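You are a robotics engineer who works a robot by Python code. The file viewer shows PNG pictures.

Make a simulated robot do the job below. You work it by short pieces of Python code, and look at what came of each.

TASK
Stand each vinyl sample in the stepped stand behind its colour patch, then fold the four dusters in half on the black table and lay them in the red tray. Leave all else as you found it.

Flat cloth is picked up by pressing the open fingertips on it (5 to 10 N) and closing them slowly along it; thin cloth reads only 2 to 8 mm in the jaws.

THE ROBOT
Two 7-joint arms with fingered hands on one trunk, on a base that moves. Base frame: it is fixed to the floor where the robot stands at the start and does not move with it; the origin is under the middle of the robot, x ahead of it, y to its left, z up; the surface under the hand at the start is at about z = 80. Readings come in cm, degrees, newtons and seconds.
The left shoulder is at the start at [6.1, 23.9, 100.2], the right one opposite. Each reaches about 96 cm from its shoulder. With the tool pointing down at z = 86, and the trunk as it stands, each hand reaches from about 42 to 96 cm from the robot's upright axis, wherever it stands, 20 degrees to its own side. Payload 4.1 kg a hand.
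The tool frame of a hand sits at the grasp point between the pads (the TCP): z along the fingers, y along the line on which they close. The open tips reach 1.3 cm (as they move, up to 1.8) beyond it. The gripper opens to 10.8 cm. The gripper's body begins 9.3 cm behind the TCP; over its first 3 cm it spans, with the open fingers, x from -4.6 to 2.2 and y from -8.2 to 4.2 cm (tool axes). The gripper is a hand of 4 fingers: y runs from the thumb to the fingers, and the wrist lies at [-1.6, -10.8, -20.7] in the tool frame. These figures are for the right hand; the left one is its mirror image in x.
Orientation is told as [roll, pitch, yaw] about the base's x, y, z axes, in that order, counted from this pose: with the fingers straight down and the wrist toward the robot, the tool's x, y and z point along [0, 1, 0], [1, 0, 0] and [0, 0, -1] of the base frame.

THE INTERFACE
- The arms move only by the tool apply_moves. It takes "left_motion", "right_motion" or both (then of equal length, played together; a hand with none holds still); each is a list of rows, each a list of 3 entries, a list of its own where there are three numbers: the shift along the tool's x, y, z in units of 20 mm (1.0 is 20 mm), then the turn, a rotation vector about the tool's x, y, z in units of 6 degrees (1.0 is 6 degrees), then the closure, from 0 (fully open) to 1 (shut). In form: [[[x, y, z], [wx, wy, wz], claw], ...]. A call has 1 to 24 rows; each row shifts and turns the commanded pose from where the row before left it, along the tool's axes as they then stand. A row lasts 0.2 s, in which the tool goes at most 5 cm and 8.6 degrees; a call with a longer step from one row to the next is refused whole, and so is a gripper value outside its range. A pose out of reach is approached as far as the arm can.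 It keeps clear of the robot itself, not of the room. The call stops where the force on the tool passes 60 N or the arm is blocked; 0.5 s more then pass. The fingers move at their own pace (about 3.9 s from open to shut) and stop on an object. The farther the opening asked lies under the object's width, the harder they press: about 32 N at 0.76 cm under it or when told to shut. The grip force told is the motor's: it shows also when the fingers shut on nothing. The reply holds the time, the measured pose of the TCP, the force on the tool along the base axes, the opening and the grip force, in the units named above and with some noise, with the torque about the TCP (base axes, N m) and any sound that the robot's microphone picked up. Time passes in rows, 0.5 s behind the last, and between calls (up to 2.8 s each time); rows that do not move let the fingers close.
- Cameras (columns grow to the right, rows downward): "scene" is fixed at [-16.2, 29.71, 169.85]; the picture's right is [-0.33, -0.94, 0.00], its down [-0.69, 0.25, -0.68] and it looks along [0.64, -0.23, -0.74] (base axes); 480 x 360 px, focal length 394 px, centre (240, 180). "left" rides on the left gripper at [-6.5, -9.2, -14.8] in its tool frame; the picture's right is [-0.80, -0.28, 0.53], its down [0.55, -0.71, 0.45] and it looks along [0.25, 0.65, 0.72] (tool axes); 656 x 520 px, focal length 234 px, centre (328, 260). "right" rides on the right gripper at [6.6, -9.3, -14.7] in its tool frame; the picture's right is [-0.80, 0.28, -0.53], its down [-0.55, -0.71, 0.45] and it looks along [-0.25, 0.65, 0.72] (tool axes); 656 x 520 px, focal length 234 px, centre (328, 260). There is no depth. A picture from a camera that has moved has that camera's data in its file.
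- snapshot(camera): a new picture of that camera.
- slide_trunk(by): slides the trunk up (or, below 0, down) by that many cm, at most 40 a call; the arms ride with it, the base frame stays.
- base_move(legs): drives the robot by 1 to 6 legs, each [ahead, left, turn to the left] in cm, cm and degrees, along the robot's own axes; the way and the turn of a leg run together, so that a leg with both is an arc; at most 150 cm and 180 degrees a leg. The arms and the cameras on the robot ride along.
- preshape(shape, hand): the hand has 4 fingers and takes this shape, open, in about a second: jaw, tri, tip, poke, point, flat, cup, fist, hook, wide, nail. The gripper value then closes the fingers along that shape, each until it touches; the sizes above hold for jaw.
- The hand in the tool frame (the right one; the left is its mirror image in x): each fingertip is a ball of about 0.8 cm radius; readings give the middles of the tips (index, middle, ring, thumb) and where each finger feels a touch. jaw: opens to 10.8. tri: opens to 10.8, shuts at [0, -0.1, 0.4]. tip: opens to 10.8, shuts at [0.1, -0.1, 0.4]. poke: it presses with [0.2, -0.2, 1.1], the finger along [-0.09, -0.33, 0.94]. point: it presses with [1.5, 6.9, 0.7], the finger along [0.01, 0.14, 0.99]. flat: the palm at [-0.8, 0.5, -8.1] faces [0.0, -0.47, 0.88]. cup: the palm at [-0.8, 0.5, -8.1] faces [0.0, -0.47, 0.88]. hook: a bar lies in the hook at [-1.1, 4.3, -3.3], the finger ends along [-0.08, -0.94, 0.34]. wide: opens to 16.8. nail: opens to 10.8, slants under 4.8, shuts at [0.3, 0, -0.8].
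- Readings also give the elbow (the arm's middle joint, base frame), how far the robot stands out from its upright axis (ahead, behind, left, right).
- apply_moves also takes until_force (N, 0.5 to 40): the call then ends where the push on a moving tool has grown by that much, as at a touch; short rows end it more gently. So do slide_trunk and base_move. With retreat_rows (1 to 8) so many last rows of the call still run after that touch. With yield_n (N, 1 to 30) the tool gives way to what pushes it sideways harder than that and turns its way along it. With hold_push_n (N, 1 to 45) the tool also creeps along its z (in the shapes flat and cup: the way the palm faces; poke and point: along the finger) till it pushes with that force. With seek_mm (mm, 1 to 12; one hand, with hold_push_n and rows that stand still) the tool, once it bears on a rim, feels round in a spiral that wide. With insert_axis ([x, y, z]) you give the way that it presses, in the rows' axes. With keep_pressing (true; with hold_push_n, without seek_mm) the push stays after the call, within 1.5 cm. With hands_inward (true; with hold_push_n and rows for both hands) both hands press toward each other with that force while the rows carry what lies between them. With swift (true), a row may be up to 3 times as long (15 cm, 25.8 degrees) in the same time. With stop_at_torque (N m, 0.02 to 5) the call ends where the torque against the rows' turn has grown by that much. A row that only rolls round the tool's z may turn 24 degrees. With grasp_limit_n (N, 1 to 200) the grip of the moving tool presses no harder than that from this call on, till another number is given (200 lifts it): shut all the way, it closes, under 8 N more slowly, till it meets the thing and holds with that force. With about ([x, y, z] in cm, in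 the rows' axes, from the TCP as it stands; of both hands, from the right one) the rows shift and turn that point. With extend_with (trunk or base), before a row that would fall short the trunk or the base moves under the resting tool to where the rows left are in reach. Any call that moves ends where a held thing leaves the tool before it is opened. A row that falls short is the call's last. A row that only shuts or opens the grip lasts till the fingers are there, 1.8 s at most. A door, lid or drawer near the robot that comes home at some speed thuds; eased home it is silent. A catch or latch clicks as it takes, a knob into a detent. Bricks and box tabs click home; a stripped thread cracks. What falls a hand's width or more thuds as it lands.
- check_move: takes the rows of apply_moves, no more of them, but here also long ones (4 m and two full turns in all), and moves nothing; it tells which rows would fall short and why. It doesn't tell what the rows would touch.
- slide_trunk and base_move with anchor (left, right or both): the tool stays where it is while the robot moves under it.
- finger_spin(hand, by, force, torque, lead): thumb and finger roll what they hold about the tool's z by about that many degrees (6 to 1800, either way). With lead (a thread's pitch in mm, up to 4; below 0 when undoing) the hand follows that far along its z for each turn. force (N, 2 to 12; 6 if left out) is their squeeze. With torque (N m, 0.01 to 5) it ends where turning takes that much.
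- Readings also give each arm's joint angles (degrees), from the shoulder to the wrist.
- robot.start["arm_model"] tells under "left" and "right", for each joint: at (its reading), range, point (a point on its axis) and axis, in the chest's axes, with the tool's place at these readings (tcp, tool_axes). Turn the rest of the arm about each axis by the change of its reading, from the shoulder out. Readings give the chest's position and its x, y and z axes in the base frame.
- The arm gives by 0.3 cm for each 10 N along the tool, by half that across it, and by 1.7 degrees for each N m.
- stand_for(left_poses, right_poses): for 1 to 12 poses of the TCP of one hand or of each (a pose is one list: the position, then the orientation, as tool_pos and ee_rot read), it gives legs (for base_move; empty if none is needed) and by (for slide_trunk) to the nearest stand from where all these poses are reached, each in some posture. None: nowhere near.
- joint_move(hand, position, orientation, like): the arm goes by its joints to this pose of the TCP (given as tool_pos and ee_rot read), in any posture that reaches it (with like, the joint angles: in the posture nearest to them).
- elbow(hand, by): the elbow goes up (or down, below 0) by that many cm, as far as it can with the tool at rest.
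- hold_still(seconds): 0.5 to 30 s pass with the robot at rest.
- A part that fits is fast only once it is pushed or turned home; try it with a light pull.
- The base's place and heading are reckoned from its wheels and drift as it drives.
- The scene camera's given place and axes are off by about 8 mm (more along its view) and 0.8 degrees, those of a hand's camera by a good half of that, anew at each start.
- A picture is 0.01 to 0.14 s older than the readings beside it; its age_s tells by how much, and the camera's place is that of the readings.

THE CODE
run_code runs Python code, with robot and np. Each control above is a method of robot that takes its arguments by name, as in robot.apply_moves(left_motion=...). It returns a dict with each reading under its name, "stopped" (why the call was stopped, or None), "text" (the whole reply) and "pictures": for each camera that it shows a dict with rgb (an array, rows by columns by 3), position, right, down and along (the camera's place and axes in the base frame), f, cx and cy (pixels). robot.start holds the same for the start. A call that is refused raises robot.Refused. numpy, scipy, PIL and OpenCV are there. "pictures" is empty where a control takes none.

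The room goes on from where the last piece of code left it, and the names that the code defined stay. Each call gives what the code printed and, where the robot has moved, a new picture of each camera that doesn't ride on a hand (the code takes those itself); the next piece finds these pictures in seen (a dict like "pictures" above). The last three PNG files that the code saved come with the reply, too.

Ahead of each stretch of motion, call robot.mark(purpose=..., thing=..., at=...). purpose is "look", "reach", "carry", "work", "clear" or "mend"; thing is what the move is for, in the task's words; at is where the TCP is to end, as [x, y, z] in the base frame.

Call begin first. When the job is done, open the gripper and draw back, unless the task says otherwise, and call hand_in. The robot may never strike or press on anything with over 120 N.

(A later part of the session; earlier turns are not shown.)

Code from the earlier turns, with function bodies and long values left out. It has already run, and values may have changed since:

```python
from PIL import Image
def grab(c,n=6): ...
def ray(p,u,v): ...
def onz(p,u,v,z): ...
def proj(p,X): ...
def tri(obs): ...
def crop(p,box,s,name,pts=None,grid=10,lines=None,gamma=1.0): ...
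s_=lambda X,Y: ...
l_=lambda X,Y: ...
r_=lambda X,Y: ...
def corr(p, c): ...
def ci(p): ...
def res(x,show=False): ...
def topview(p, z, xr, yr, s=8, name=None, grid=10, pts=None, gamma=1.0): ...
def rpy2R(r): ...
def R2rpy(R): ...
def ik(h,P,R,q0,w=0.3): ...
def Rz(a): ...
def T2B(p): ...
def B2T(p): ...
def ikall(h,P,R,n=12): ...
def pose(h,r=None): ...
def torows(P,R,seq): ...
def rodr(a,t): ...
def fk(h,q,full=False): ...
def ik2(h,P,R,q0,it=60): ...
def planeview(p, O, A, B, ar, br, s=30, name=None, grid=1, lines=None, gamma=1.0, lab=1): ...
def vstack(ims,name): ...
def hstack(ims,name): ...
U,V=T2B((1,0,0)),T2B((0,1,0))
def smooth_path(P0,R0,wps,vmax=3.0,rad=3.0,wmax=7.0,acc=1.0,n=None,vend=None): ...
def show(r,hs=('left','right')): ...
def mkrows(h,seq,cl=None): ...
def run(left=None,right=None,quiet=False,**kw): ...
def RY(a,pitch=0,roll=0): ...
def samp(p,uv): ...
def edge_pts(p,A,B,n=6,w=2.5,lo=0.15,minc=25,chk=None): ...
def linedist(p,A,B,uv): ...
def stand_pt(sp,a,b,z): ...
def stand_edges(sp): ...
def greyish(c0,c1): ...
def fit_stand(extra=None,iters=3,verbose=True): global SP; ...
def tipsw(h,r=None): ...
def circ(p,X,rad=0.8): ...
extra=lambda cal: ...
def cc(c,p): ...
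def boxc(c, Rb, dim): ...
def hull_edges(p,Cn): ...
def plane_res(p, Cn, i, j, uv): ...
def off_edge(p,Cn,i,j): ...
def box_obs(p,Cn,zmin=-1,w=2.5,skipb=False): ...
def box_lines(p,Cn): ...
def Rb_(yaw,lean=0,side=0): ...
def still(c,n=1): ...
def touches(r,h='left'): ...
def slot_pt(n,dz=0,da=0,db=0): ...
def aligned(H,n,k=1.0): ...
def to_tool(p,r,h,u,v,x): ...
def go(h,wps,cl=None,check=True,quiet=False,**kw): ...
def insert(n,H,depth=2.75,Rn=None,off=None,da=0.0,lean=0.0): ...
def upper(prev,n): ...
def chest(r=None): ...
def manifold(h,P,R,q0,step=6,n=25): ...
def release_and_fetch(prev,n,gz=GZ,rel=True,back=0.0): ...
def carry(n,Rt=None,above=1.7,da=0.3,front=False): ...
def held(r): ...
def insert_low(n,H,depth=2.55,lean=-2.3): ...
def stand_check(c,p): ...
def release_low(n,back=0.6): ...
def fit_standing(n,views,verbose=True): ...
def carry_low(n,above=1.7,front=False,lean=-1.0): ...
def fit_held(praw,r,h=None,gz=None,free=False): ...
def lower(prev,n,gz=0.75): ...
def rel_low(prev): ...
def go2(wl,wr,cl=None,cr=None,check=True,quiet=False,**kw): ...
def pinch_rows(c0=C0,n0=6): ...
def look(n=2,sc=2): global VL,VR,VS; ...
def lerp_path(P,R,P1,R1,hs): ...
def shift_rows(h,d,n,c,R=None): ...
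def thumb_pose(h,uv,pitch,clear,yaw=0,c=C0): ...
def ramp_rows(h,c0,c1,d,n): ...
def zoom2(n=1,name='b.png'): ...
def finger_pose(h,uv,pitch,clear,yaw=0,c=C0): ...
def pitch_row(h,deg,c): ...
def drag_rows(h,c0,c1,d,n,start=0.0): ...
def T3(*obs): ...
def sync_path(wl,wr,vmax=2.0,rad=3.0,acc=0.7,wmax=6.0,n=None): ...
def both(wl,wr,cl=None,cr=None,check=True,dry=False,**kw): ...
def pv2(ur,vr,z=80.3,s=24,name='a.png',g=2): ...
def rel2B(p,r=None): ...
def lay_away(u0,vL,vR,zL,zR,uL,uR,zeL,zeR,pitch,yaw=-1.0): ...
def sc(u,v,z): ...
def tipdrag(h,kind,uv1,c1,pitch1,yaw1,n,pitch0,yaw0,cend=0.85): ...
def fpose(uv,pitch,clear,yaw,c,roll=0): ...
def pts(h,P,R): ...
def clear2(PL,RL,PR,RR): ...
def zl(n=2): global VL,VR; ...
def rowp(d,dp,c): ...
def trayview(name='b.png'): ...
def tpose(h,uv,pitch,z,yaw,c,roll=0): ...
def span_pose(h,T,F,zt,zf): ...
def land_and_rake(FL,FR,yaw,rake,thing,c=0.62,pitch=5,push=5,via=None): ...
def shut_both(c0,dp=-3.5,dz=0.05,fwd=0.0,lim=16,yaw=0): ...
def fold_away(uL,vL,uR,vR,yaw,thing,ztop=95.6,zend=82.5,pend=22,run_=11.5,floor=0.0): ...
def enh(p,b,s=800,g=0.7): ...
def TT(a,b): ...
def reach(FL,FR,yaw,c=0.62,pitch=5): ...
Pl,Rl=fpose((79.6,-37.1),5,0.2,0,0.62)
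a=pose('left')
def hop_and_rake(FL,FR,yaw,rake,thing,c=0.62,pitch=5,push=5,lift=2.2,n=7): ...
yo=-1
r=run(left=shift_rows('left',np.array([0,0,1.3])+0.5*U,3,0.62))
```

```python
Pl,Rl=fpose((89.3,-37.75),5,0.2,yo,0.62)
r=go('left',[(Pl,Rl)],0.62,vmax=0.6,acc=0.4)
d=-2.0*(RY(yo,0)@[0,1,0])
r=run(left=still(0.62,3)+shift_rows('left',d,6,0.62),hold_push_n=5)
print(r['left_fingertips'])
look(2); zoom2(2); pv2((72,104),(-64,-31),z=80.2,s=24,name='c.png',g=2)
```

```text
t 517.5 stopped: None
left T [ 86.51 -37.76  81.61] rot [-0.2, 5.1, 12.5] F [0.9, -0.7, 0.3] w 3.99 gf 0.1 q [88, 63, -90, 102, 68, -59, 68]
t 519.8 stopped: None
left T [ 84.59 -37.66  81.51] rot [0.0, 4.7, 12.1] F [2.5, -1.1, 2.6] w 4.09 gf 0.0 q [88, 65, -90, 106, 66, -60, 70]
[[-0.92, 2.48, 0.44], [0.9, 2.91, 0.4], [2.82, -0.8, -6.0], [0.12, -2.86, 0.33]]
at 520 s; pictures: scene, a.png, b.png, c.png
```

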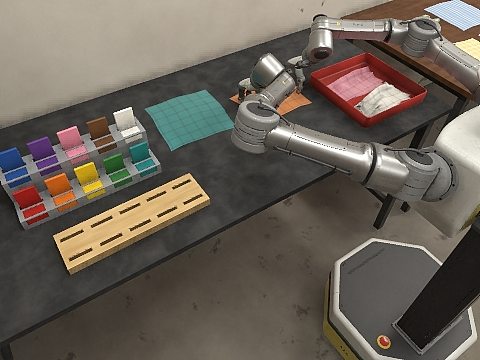

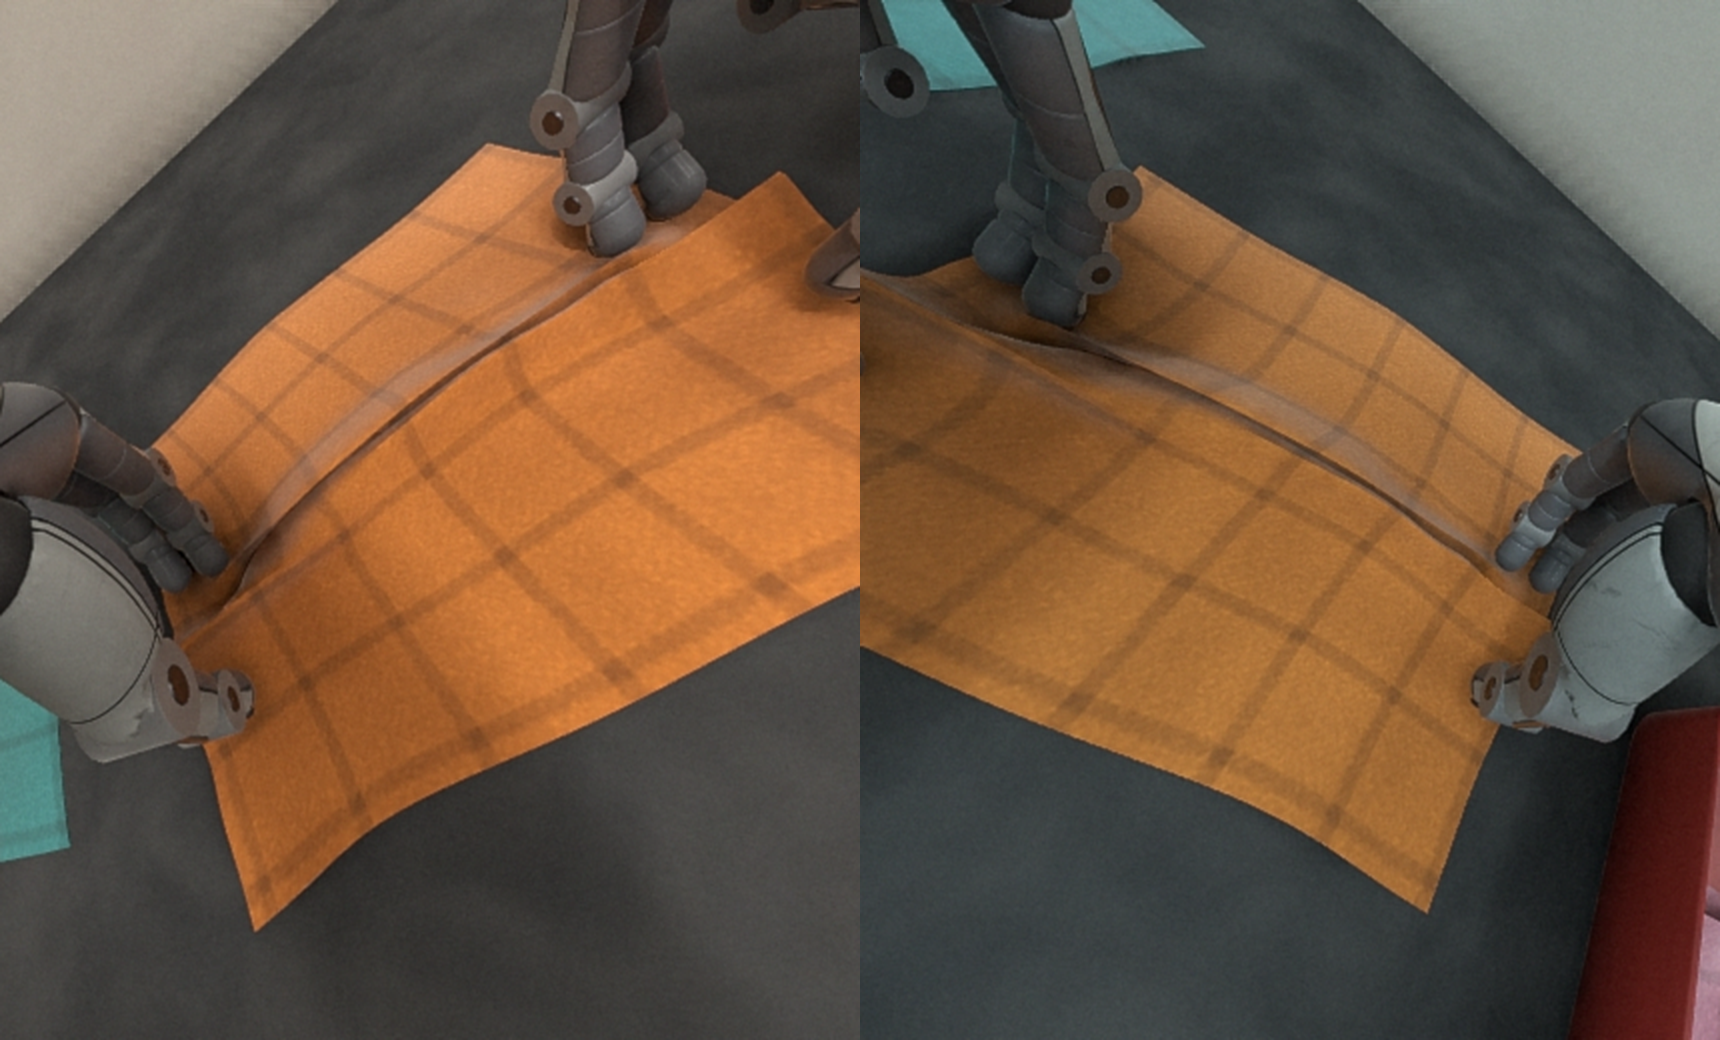

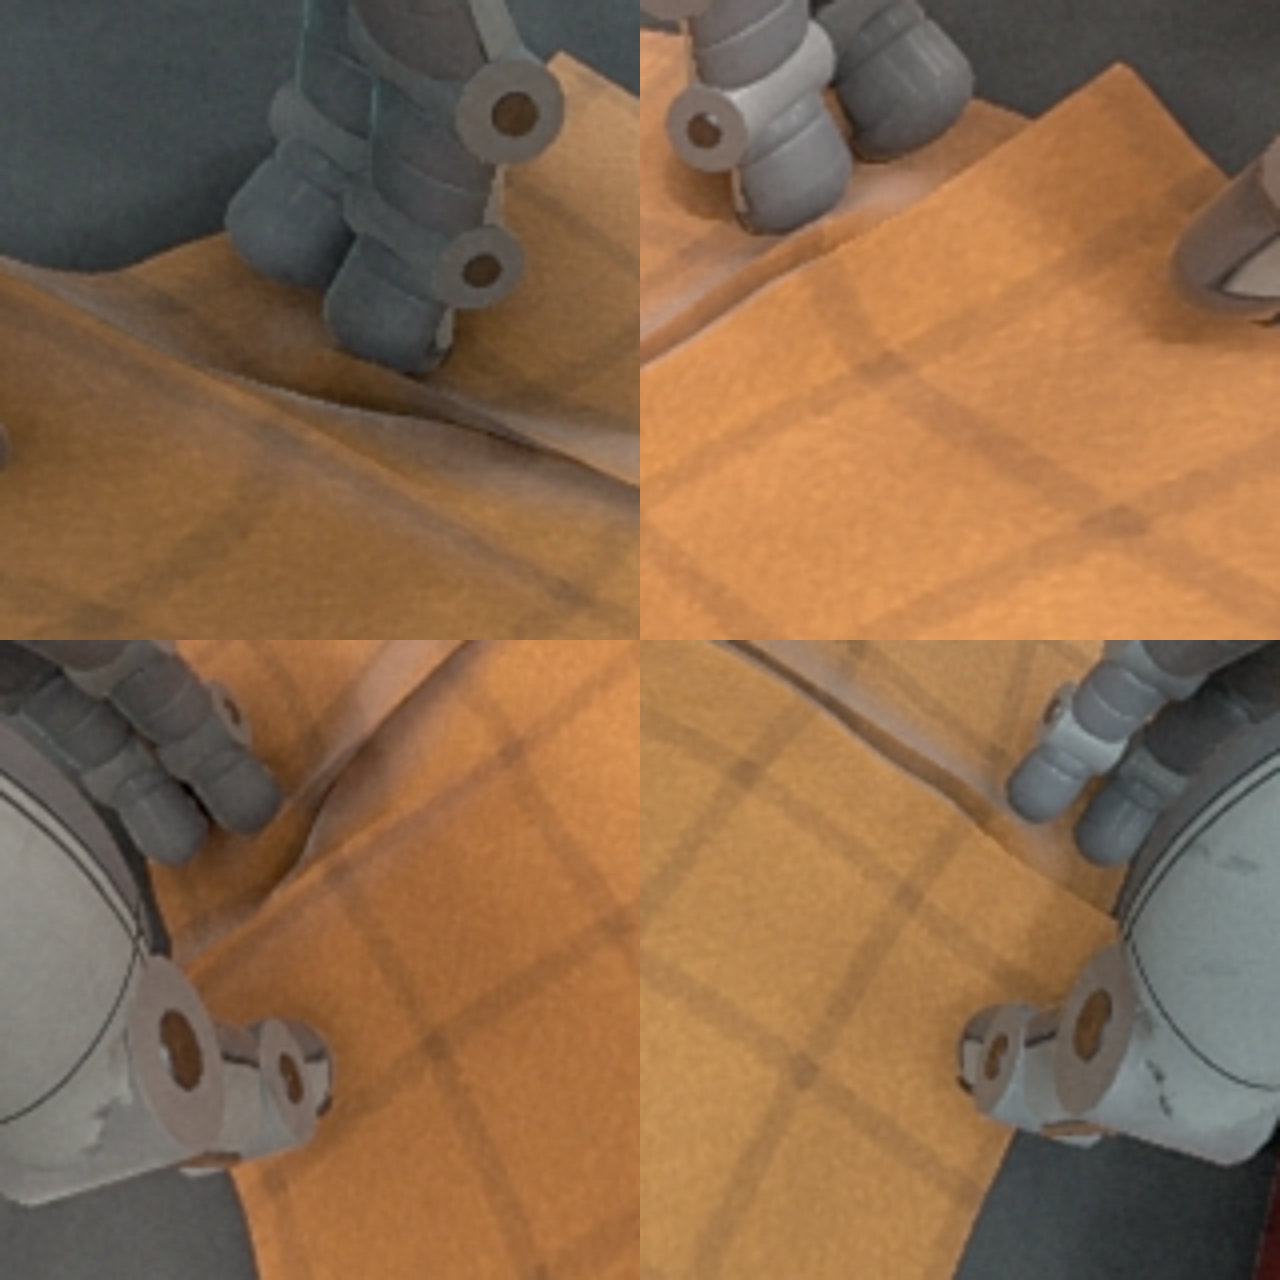

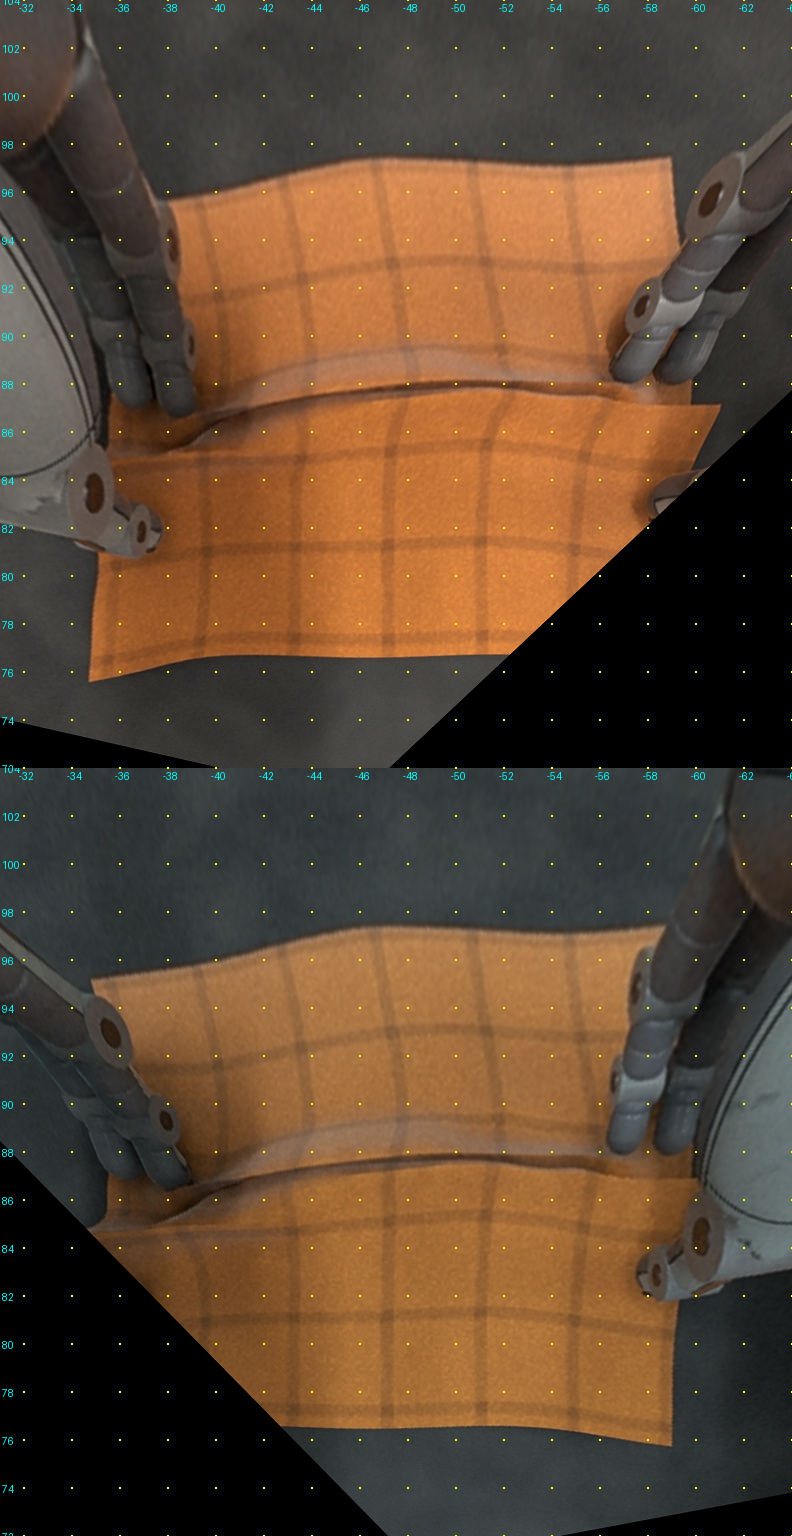

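```python
r=shut_both(0.62,fwd=0.1,yaw=yo)
look(2); zoom2(2)
```

```text
t 524.8 stopped: None
left T [ 84.58 -37.77  81.52] rot [-0.1, 1.6, 12.1] F [0.9, -0.9, 1.2] w 0.69 gf 16.4 q [86, 66, -90, 109, 60, -59, 73]
right T [ 85.71 -57.81  81.59] rot [-0.1, 2.1, 12.4] F [0.0, -1.5, 2.4] w 0.82 gf 15.7 q [93, 29, -76, 68, -115, 72, -118]
  | left_mean force: [1.14, -0.67, 0.39]
  | right_mean force: [-0.21, -1.57, 2.45]
[[-1.06, 1.18, 0.38], [0.99, 0.94, 0.28], [2.66, -0.56, -7.05], [-0.16, -0.47, 0.02]] [[0.86, 1.25, 0.38], [-0.85, 0.9, 0.17], [-2.72, -0.41, -7.02], [0.22, -0.41, -0.06]]
at 525 s; pictures: scene, a.png, b.png
```

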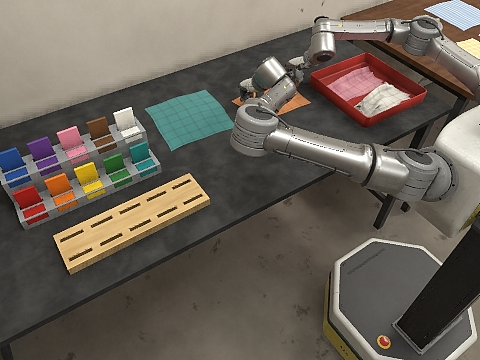

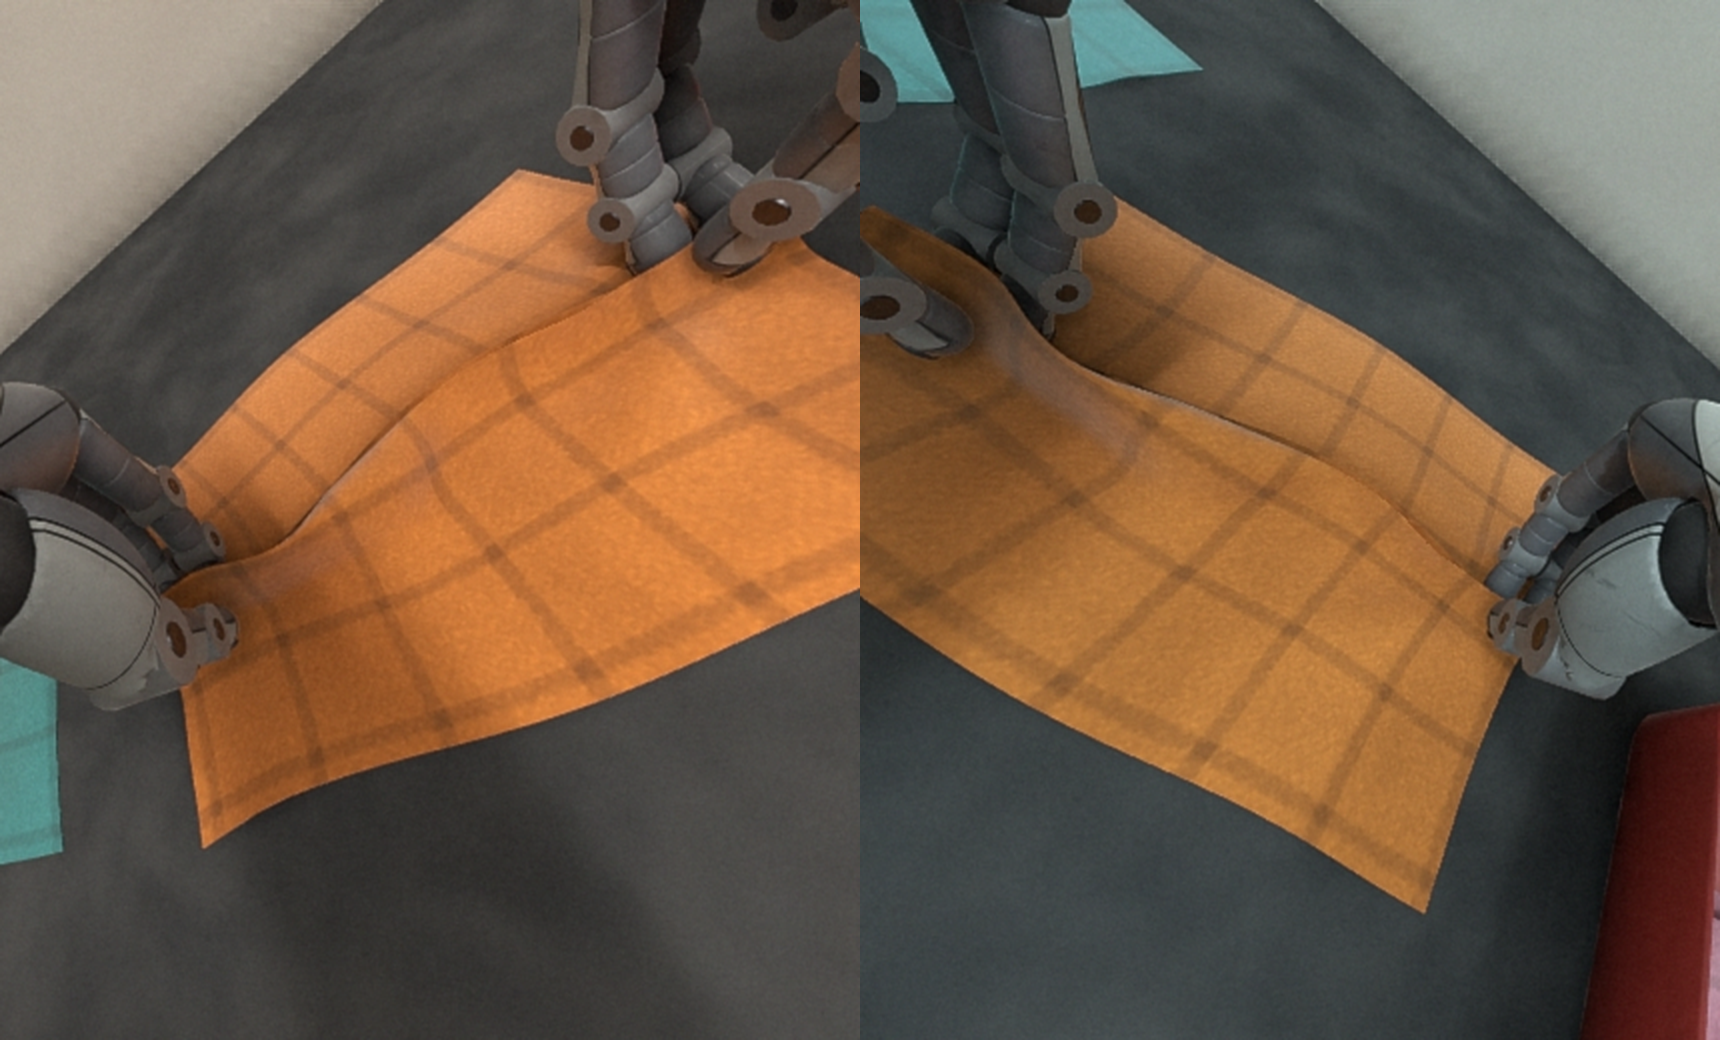

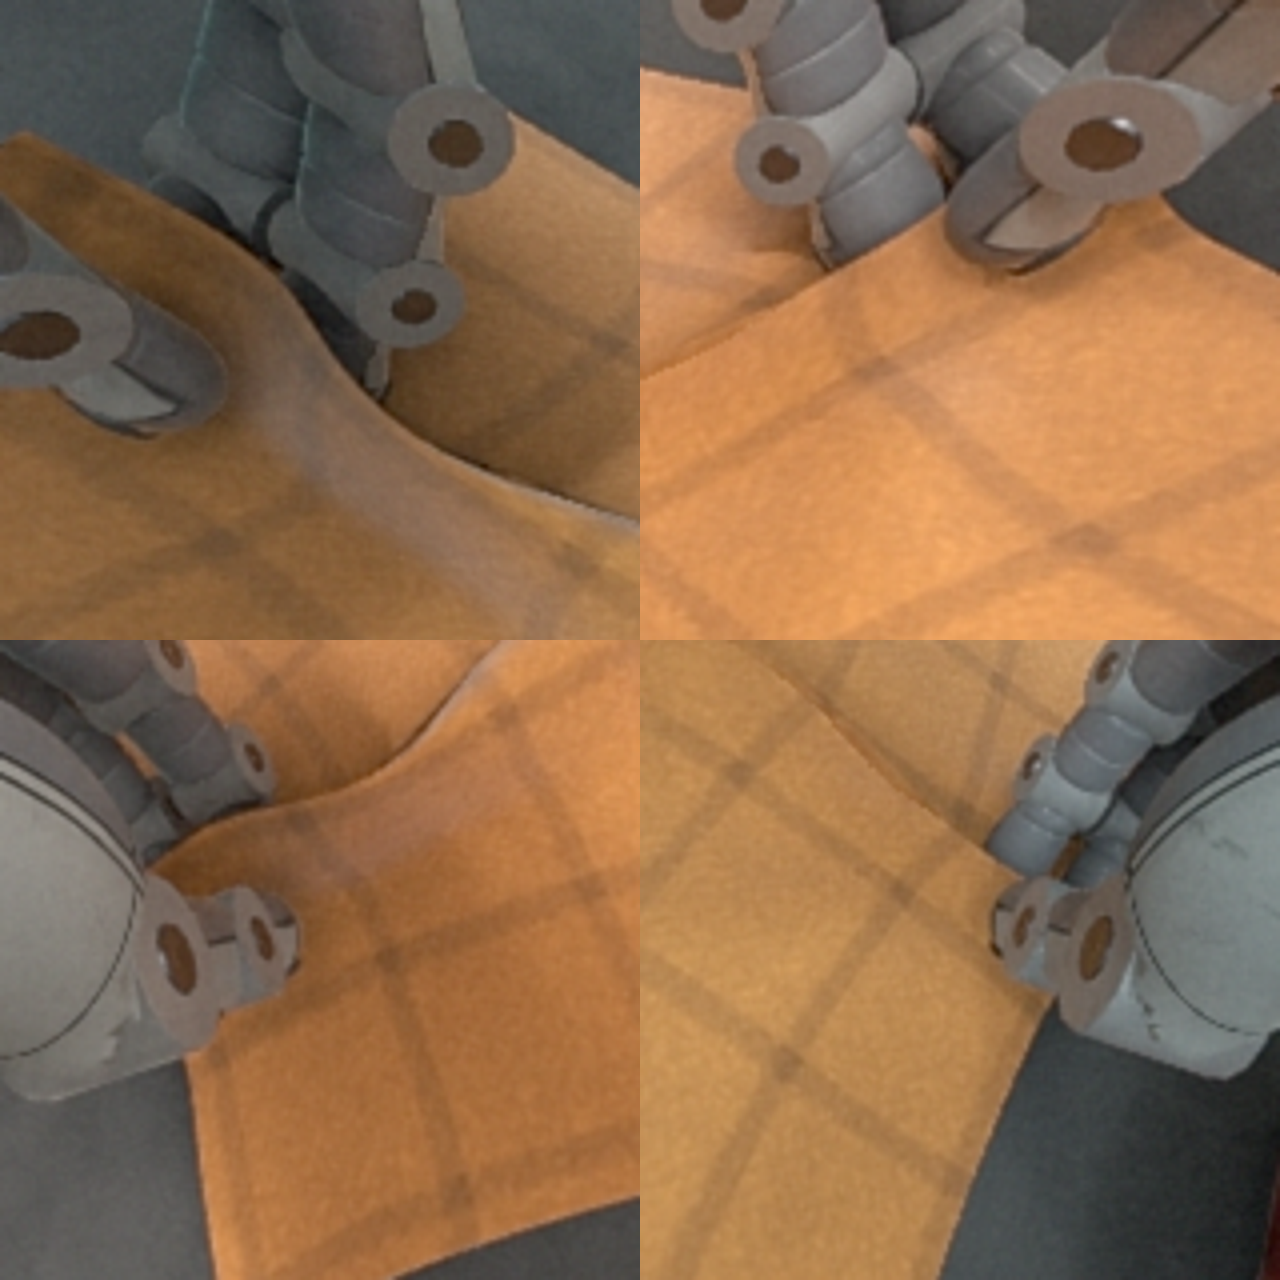

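```python
robot.mark(purpose='work',thing='orange duster',at=[float(x) for x in T2B([87,-37.7,82.6])])
r=both([(T2B([84.8,-37.75,94.5]),RY(yo,0)),(T2B([78,-37.7,95.8]),RY(yo,0))],[(T2B([85.2,-57.8,94.5]),RY(yo,0)),(T2B([77.7,-57.8,95.8]),RY(yo,0))],1.0,1.0,vmax=1.7,acc=0.35,rad=3.5)
look(2)
```

```text
t 529.4 stopped: None
left T [ 77.98 -37.68  95.67] rot [0.3, 0.0, 12.6] F [-1.3, 2.5, -1.0] w 0.66 gf 16.2 q [100, 76, -84, 120, 74, -70, 72]
right T [ 77.72 -57.73  95.58] rot [-0.1, -0.3, 12.4] F [-1.3, 0.8, -2.3] w 0.76 gf 15.8 q [104, 37, -71, 83, -108, 84, -111]
at 530 s; pictures: scene, a.png
```

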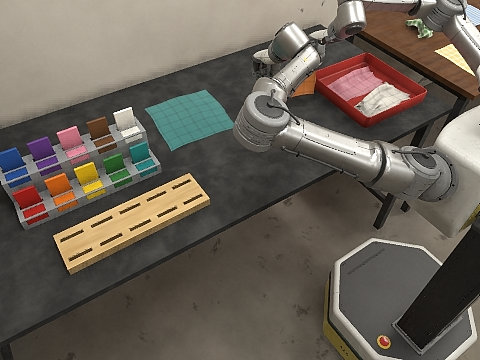

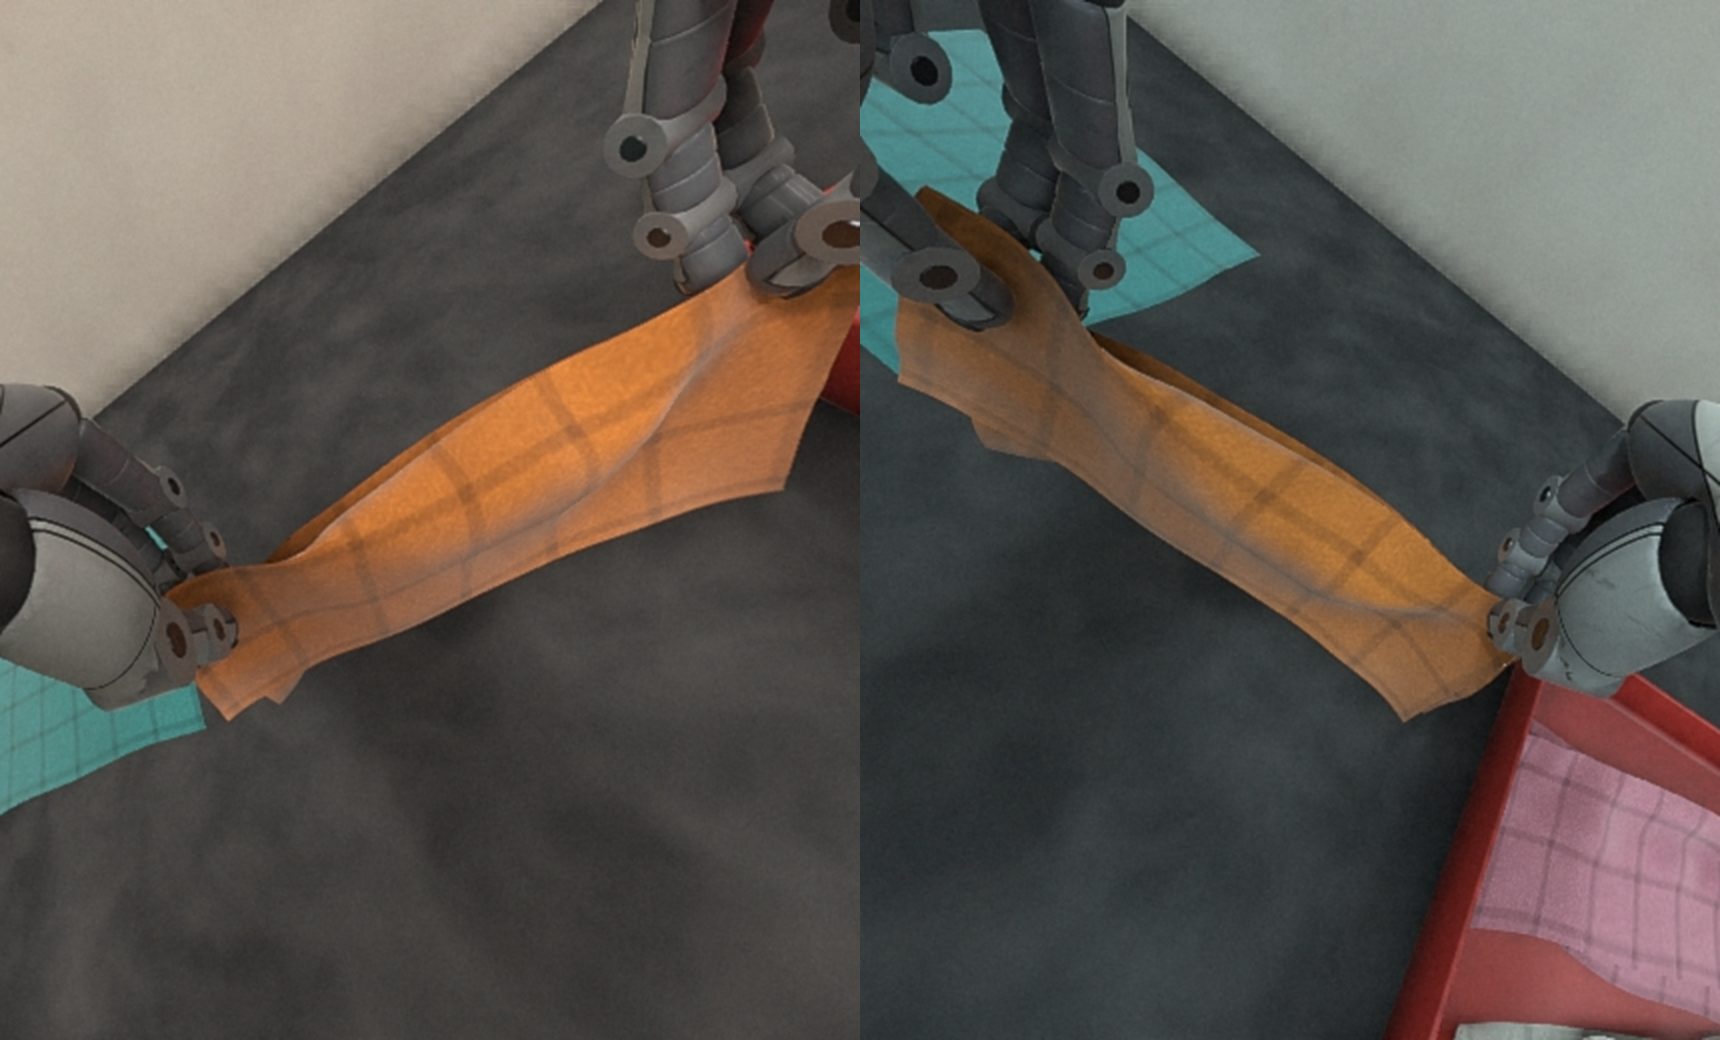

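```python
print('NL',TT((228,721),(898,381)));print('FL',TT((279,703),(985,447)));print('NR',TT((783,490),(1404,722)))
print('near edge stripes',TT((385,633),(1125,511)),TT((548,560),(1285,613)),TT((660,517),(1357,668)))
S=grab('scene',8)
im1=Image.fromarray(S['rgb'].astype(np.uint8)).crop((255,40,345,120)).resize((720,640),Image.LANCZOS)
im2=Image.fromarray(VR['rgb'].astype(np.uint8)).crop((240,300,340,390)).resize((711,640),Image.BICUBIC)
hstack([im1,im2],'b.png')
```

```text
NL (array([ 76.8 , -33.72,  88.46]), [array([0.1, 0.4]), array([ 0.5, -0.3])])
FL (array([ 77.35, -35.46,  85.34]), [array([0.4, 0.8]), array([ 1. , -0.7])])
NR (array([ 74.9 , -58.  ,  85.33]), [array([0.4, 0.4]), array([ 0.2, -0.4])])
near edge stripes (array([ 76.51, -42.45,  88.71]), [array([0.7, 1.1]), array([ 1., -1.])]) (array([ 76.63, -49.92,  86.37]), [array([0.2, 0.3]), array([ 0.2, -0.3])]) (array([ 76.16, -54.44,  85.55]), [array([0.4, 0.4]), array([ 0.3, -0.4])])
at 534 s; pictures: b.png
```

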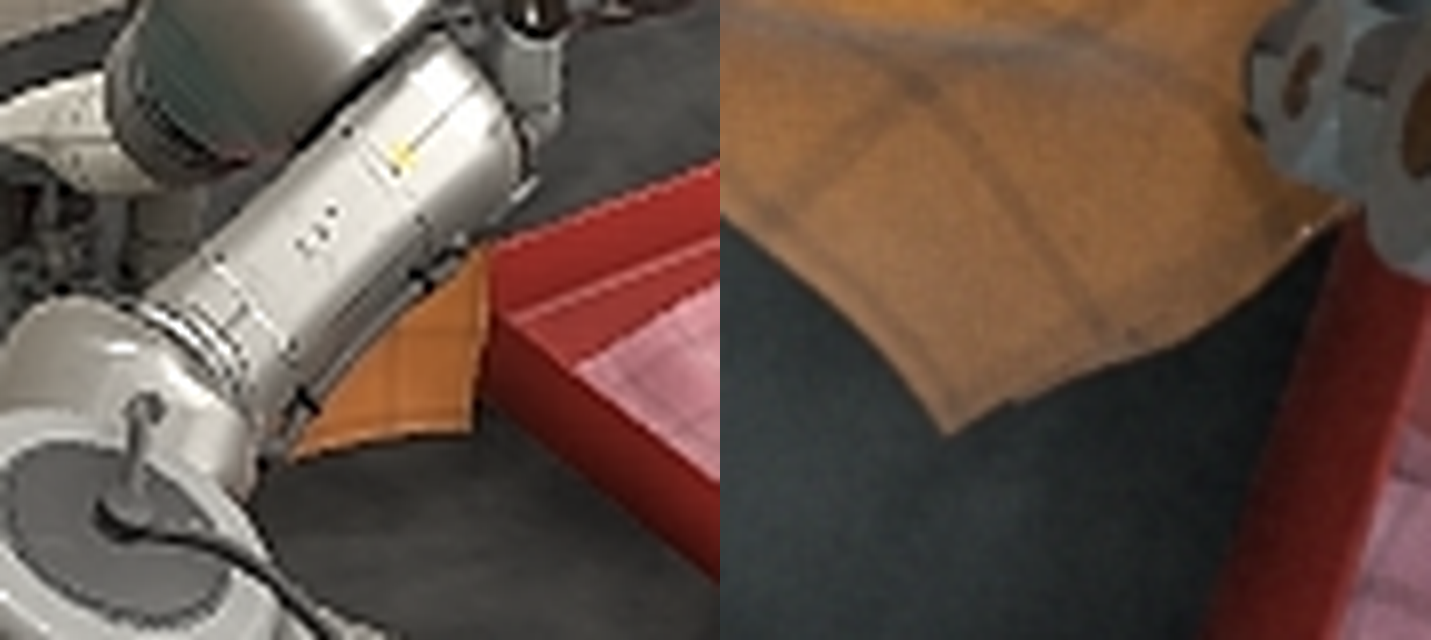

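```python
def lay(u0L,vL,u0R,vR,offL,offR,yaw,floor=0.0,dv=(0,0,0,0,0),zs=(90.6,89,87.6,84.7,82.5),ps=(0,0,2,8,15),**kw):
    wl=[(T2B([u0L+x,vL+d,z+floor]),RY(yaw,p)) for x,z,p,d in zip(offL,zs,ps,dv)]
    wr=[(T2B([u0R+x,vR+d,z+floor]),RY(yaw,p)) for x,z,p,d in zip(offR,zs,ps,dv)]
    k=dict(vmax=1.2,acc=0.4,rad=0.8);k.update(kw)
    return both(wl,wr,1.0,1.0,**k)
robot.mark(purpose='work',thing='orange duster',at=[float(x) for x in T2B([81.6,-38.5,82.5])])
r=lay(75.3,-37.7,75.3,-57.8,(0.7,1.9,1.7,4.2,6.3),(2.5,3.2,4.1,6.7,9.0),yo,dv=(0,-0.3,-0.8,-0.8,-0.8))
look(2); pv2((70,92),(-64,-31),z=80.3,s=26,name='b.png',g=2)
```

```text
t 538.3 stopped: None
left T [ 81.64 -38.57  82.52] rot [-0.1, 14.7, 12.1] F [0.1, 1.8, -0.9] w 0.63 gf 15.6 q [91, 64, -88, 105, 80, -66, 64]
right T [ 84.25 -58.62  82.43] rot [0.1, 14.9, 12.0] F [0.1, -0.8, -1.3] w 0.76 gf 16.0 q [93, 27, -74, 58, -102, 78, -128]
at 539 s; pictures: scene, a.png, b.png
```

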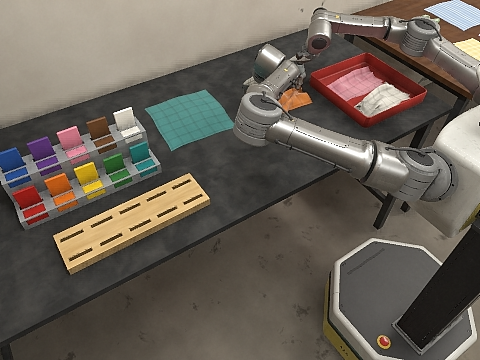

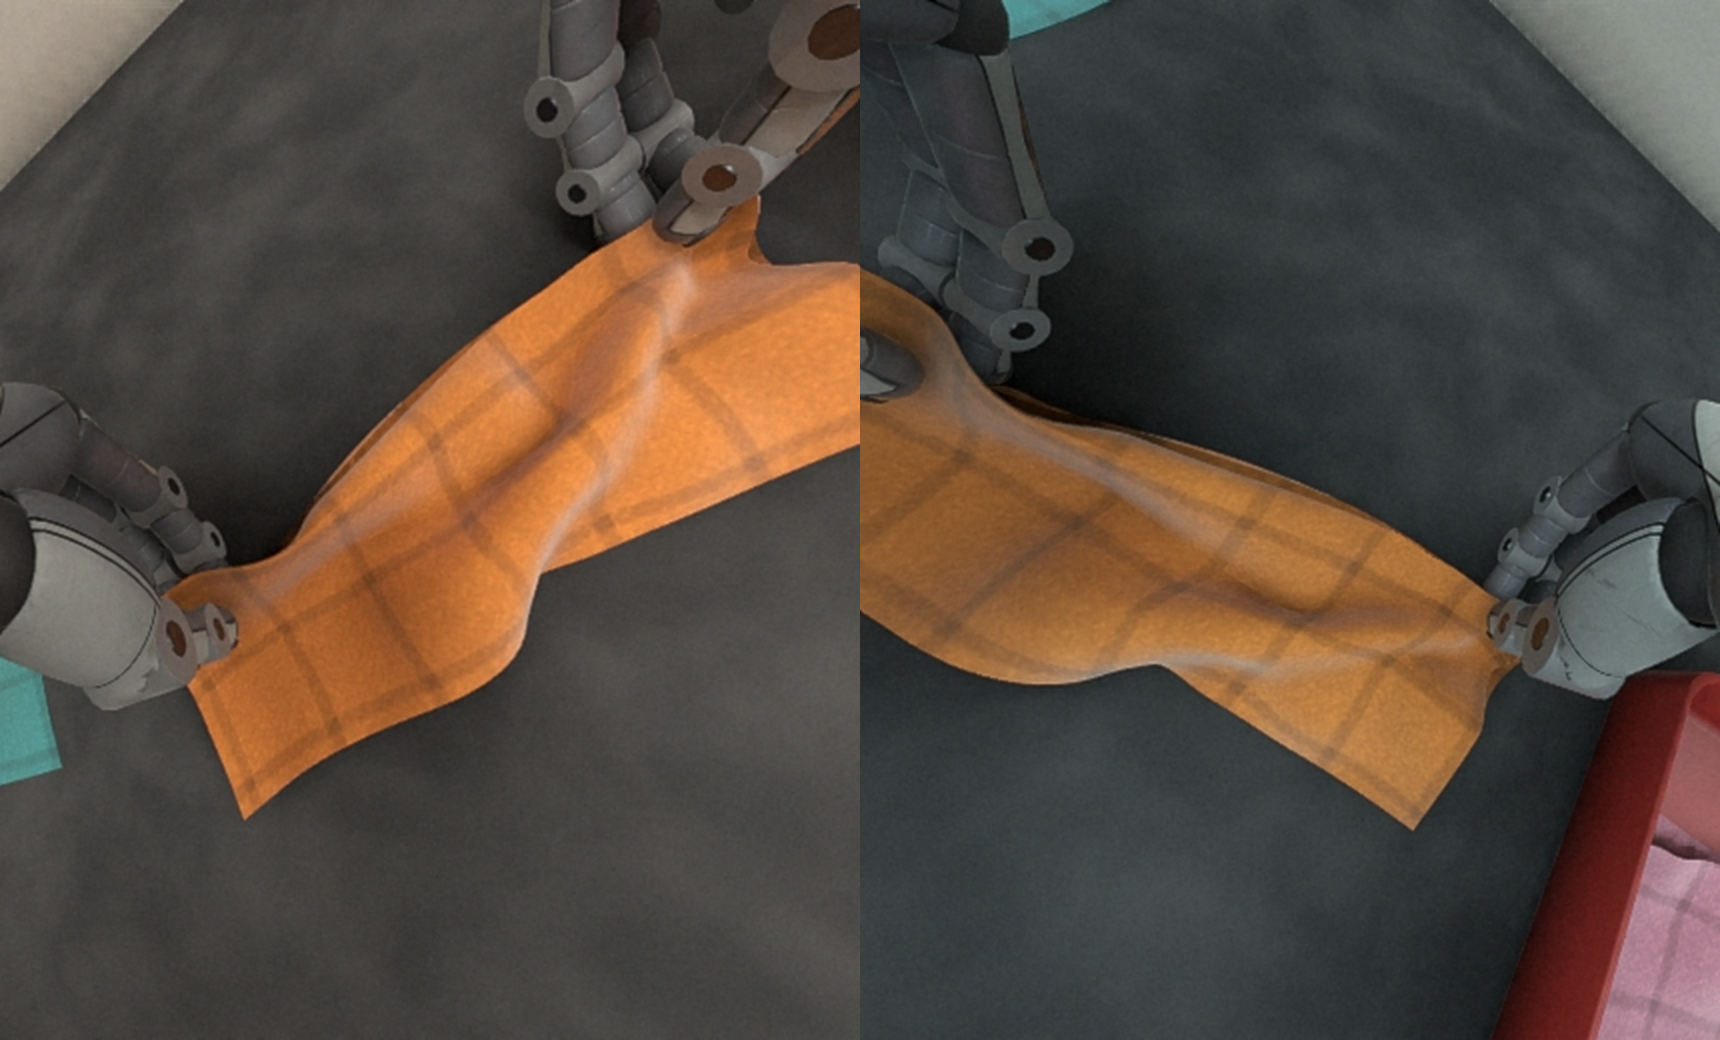

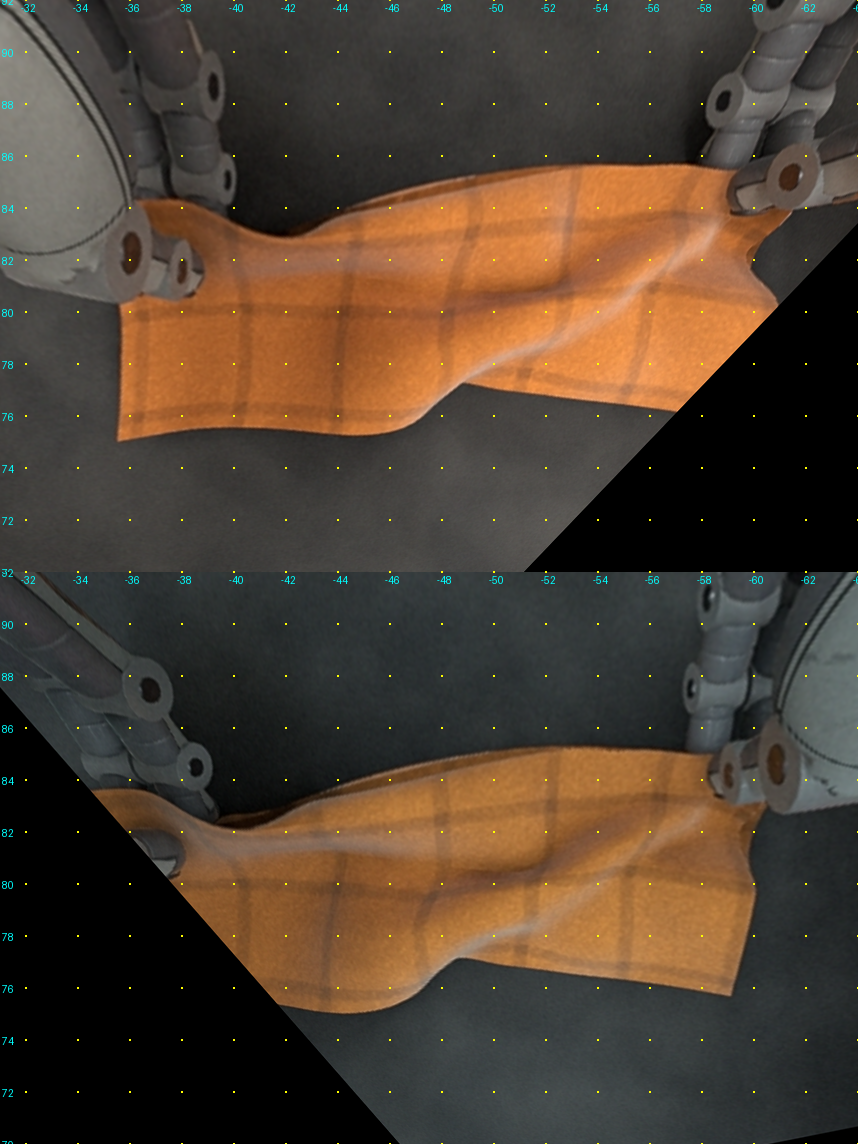

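```python
robot.mark(purpose='work',thing='orange duster',at=[float(x) for x in T2B([87.3,-38.3,82.4])])
r=both([(T2B([87.3,-38.3,82.4]),RY(yo,18))],[(T2B([88.7,-58.7,82.4]),RY(yo,18))],1.0,1.0,vmax=1.2,acc=0.4)
look(2); pv2((70,94),(-64,-31),z=80.3,s=26,name='b.png',g=2)
```

```text
t 541.6 stopped: None
left T [ 87.31 -38.3   82.33] rot [0.0, 18.2, 12.2] F [-0.8, 0.6, -2.2] w 0.59 gf 15.7 q [92, 56, -88, 87, 87, -68, 52]
right T [ 88.8  -58.65  82.42] rot [-0.1, 18.0, 12.4] F [1.4, -2.2, -1.5] w 0.76 gf 16.1 q [94, 19, -72, 38, -99, 78, -143]
at 543 s; pictures: scene, a.png, b.png
```

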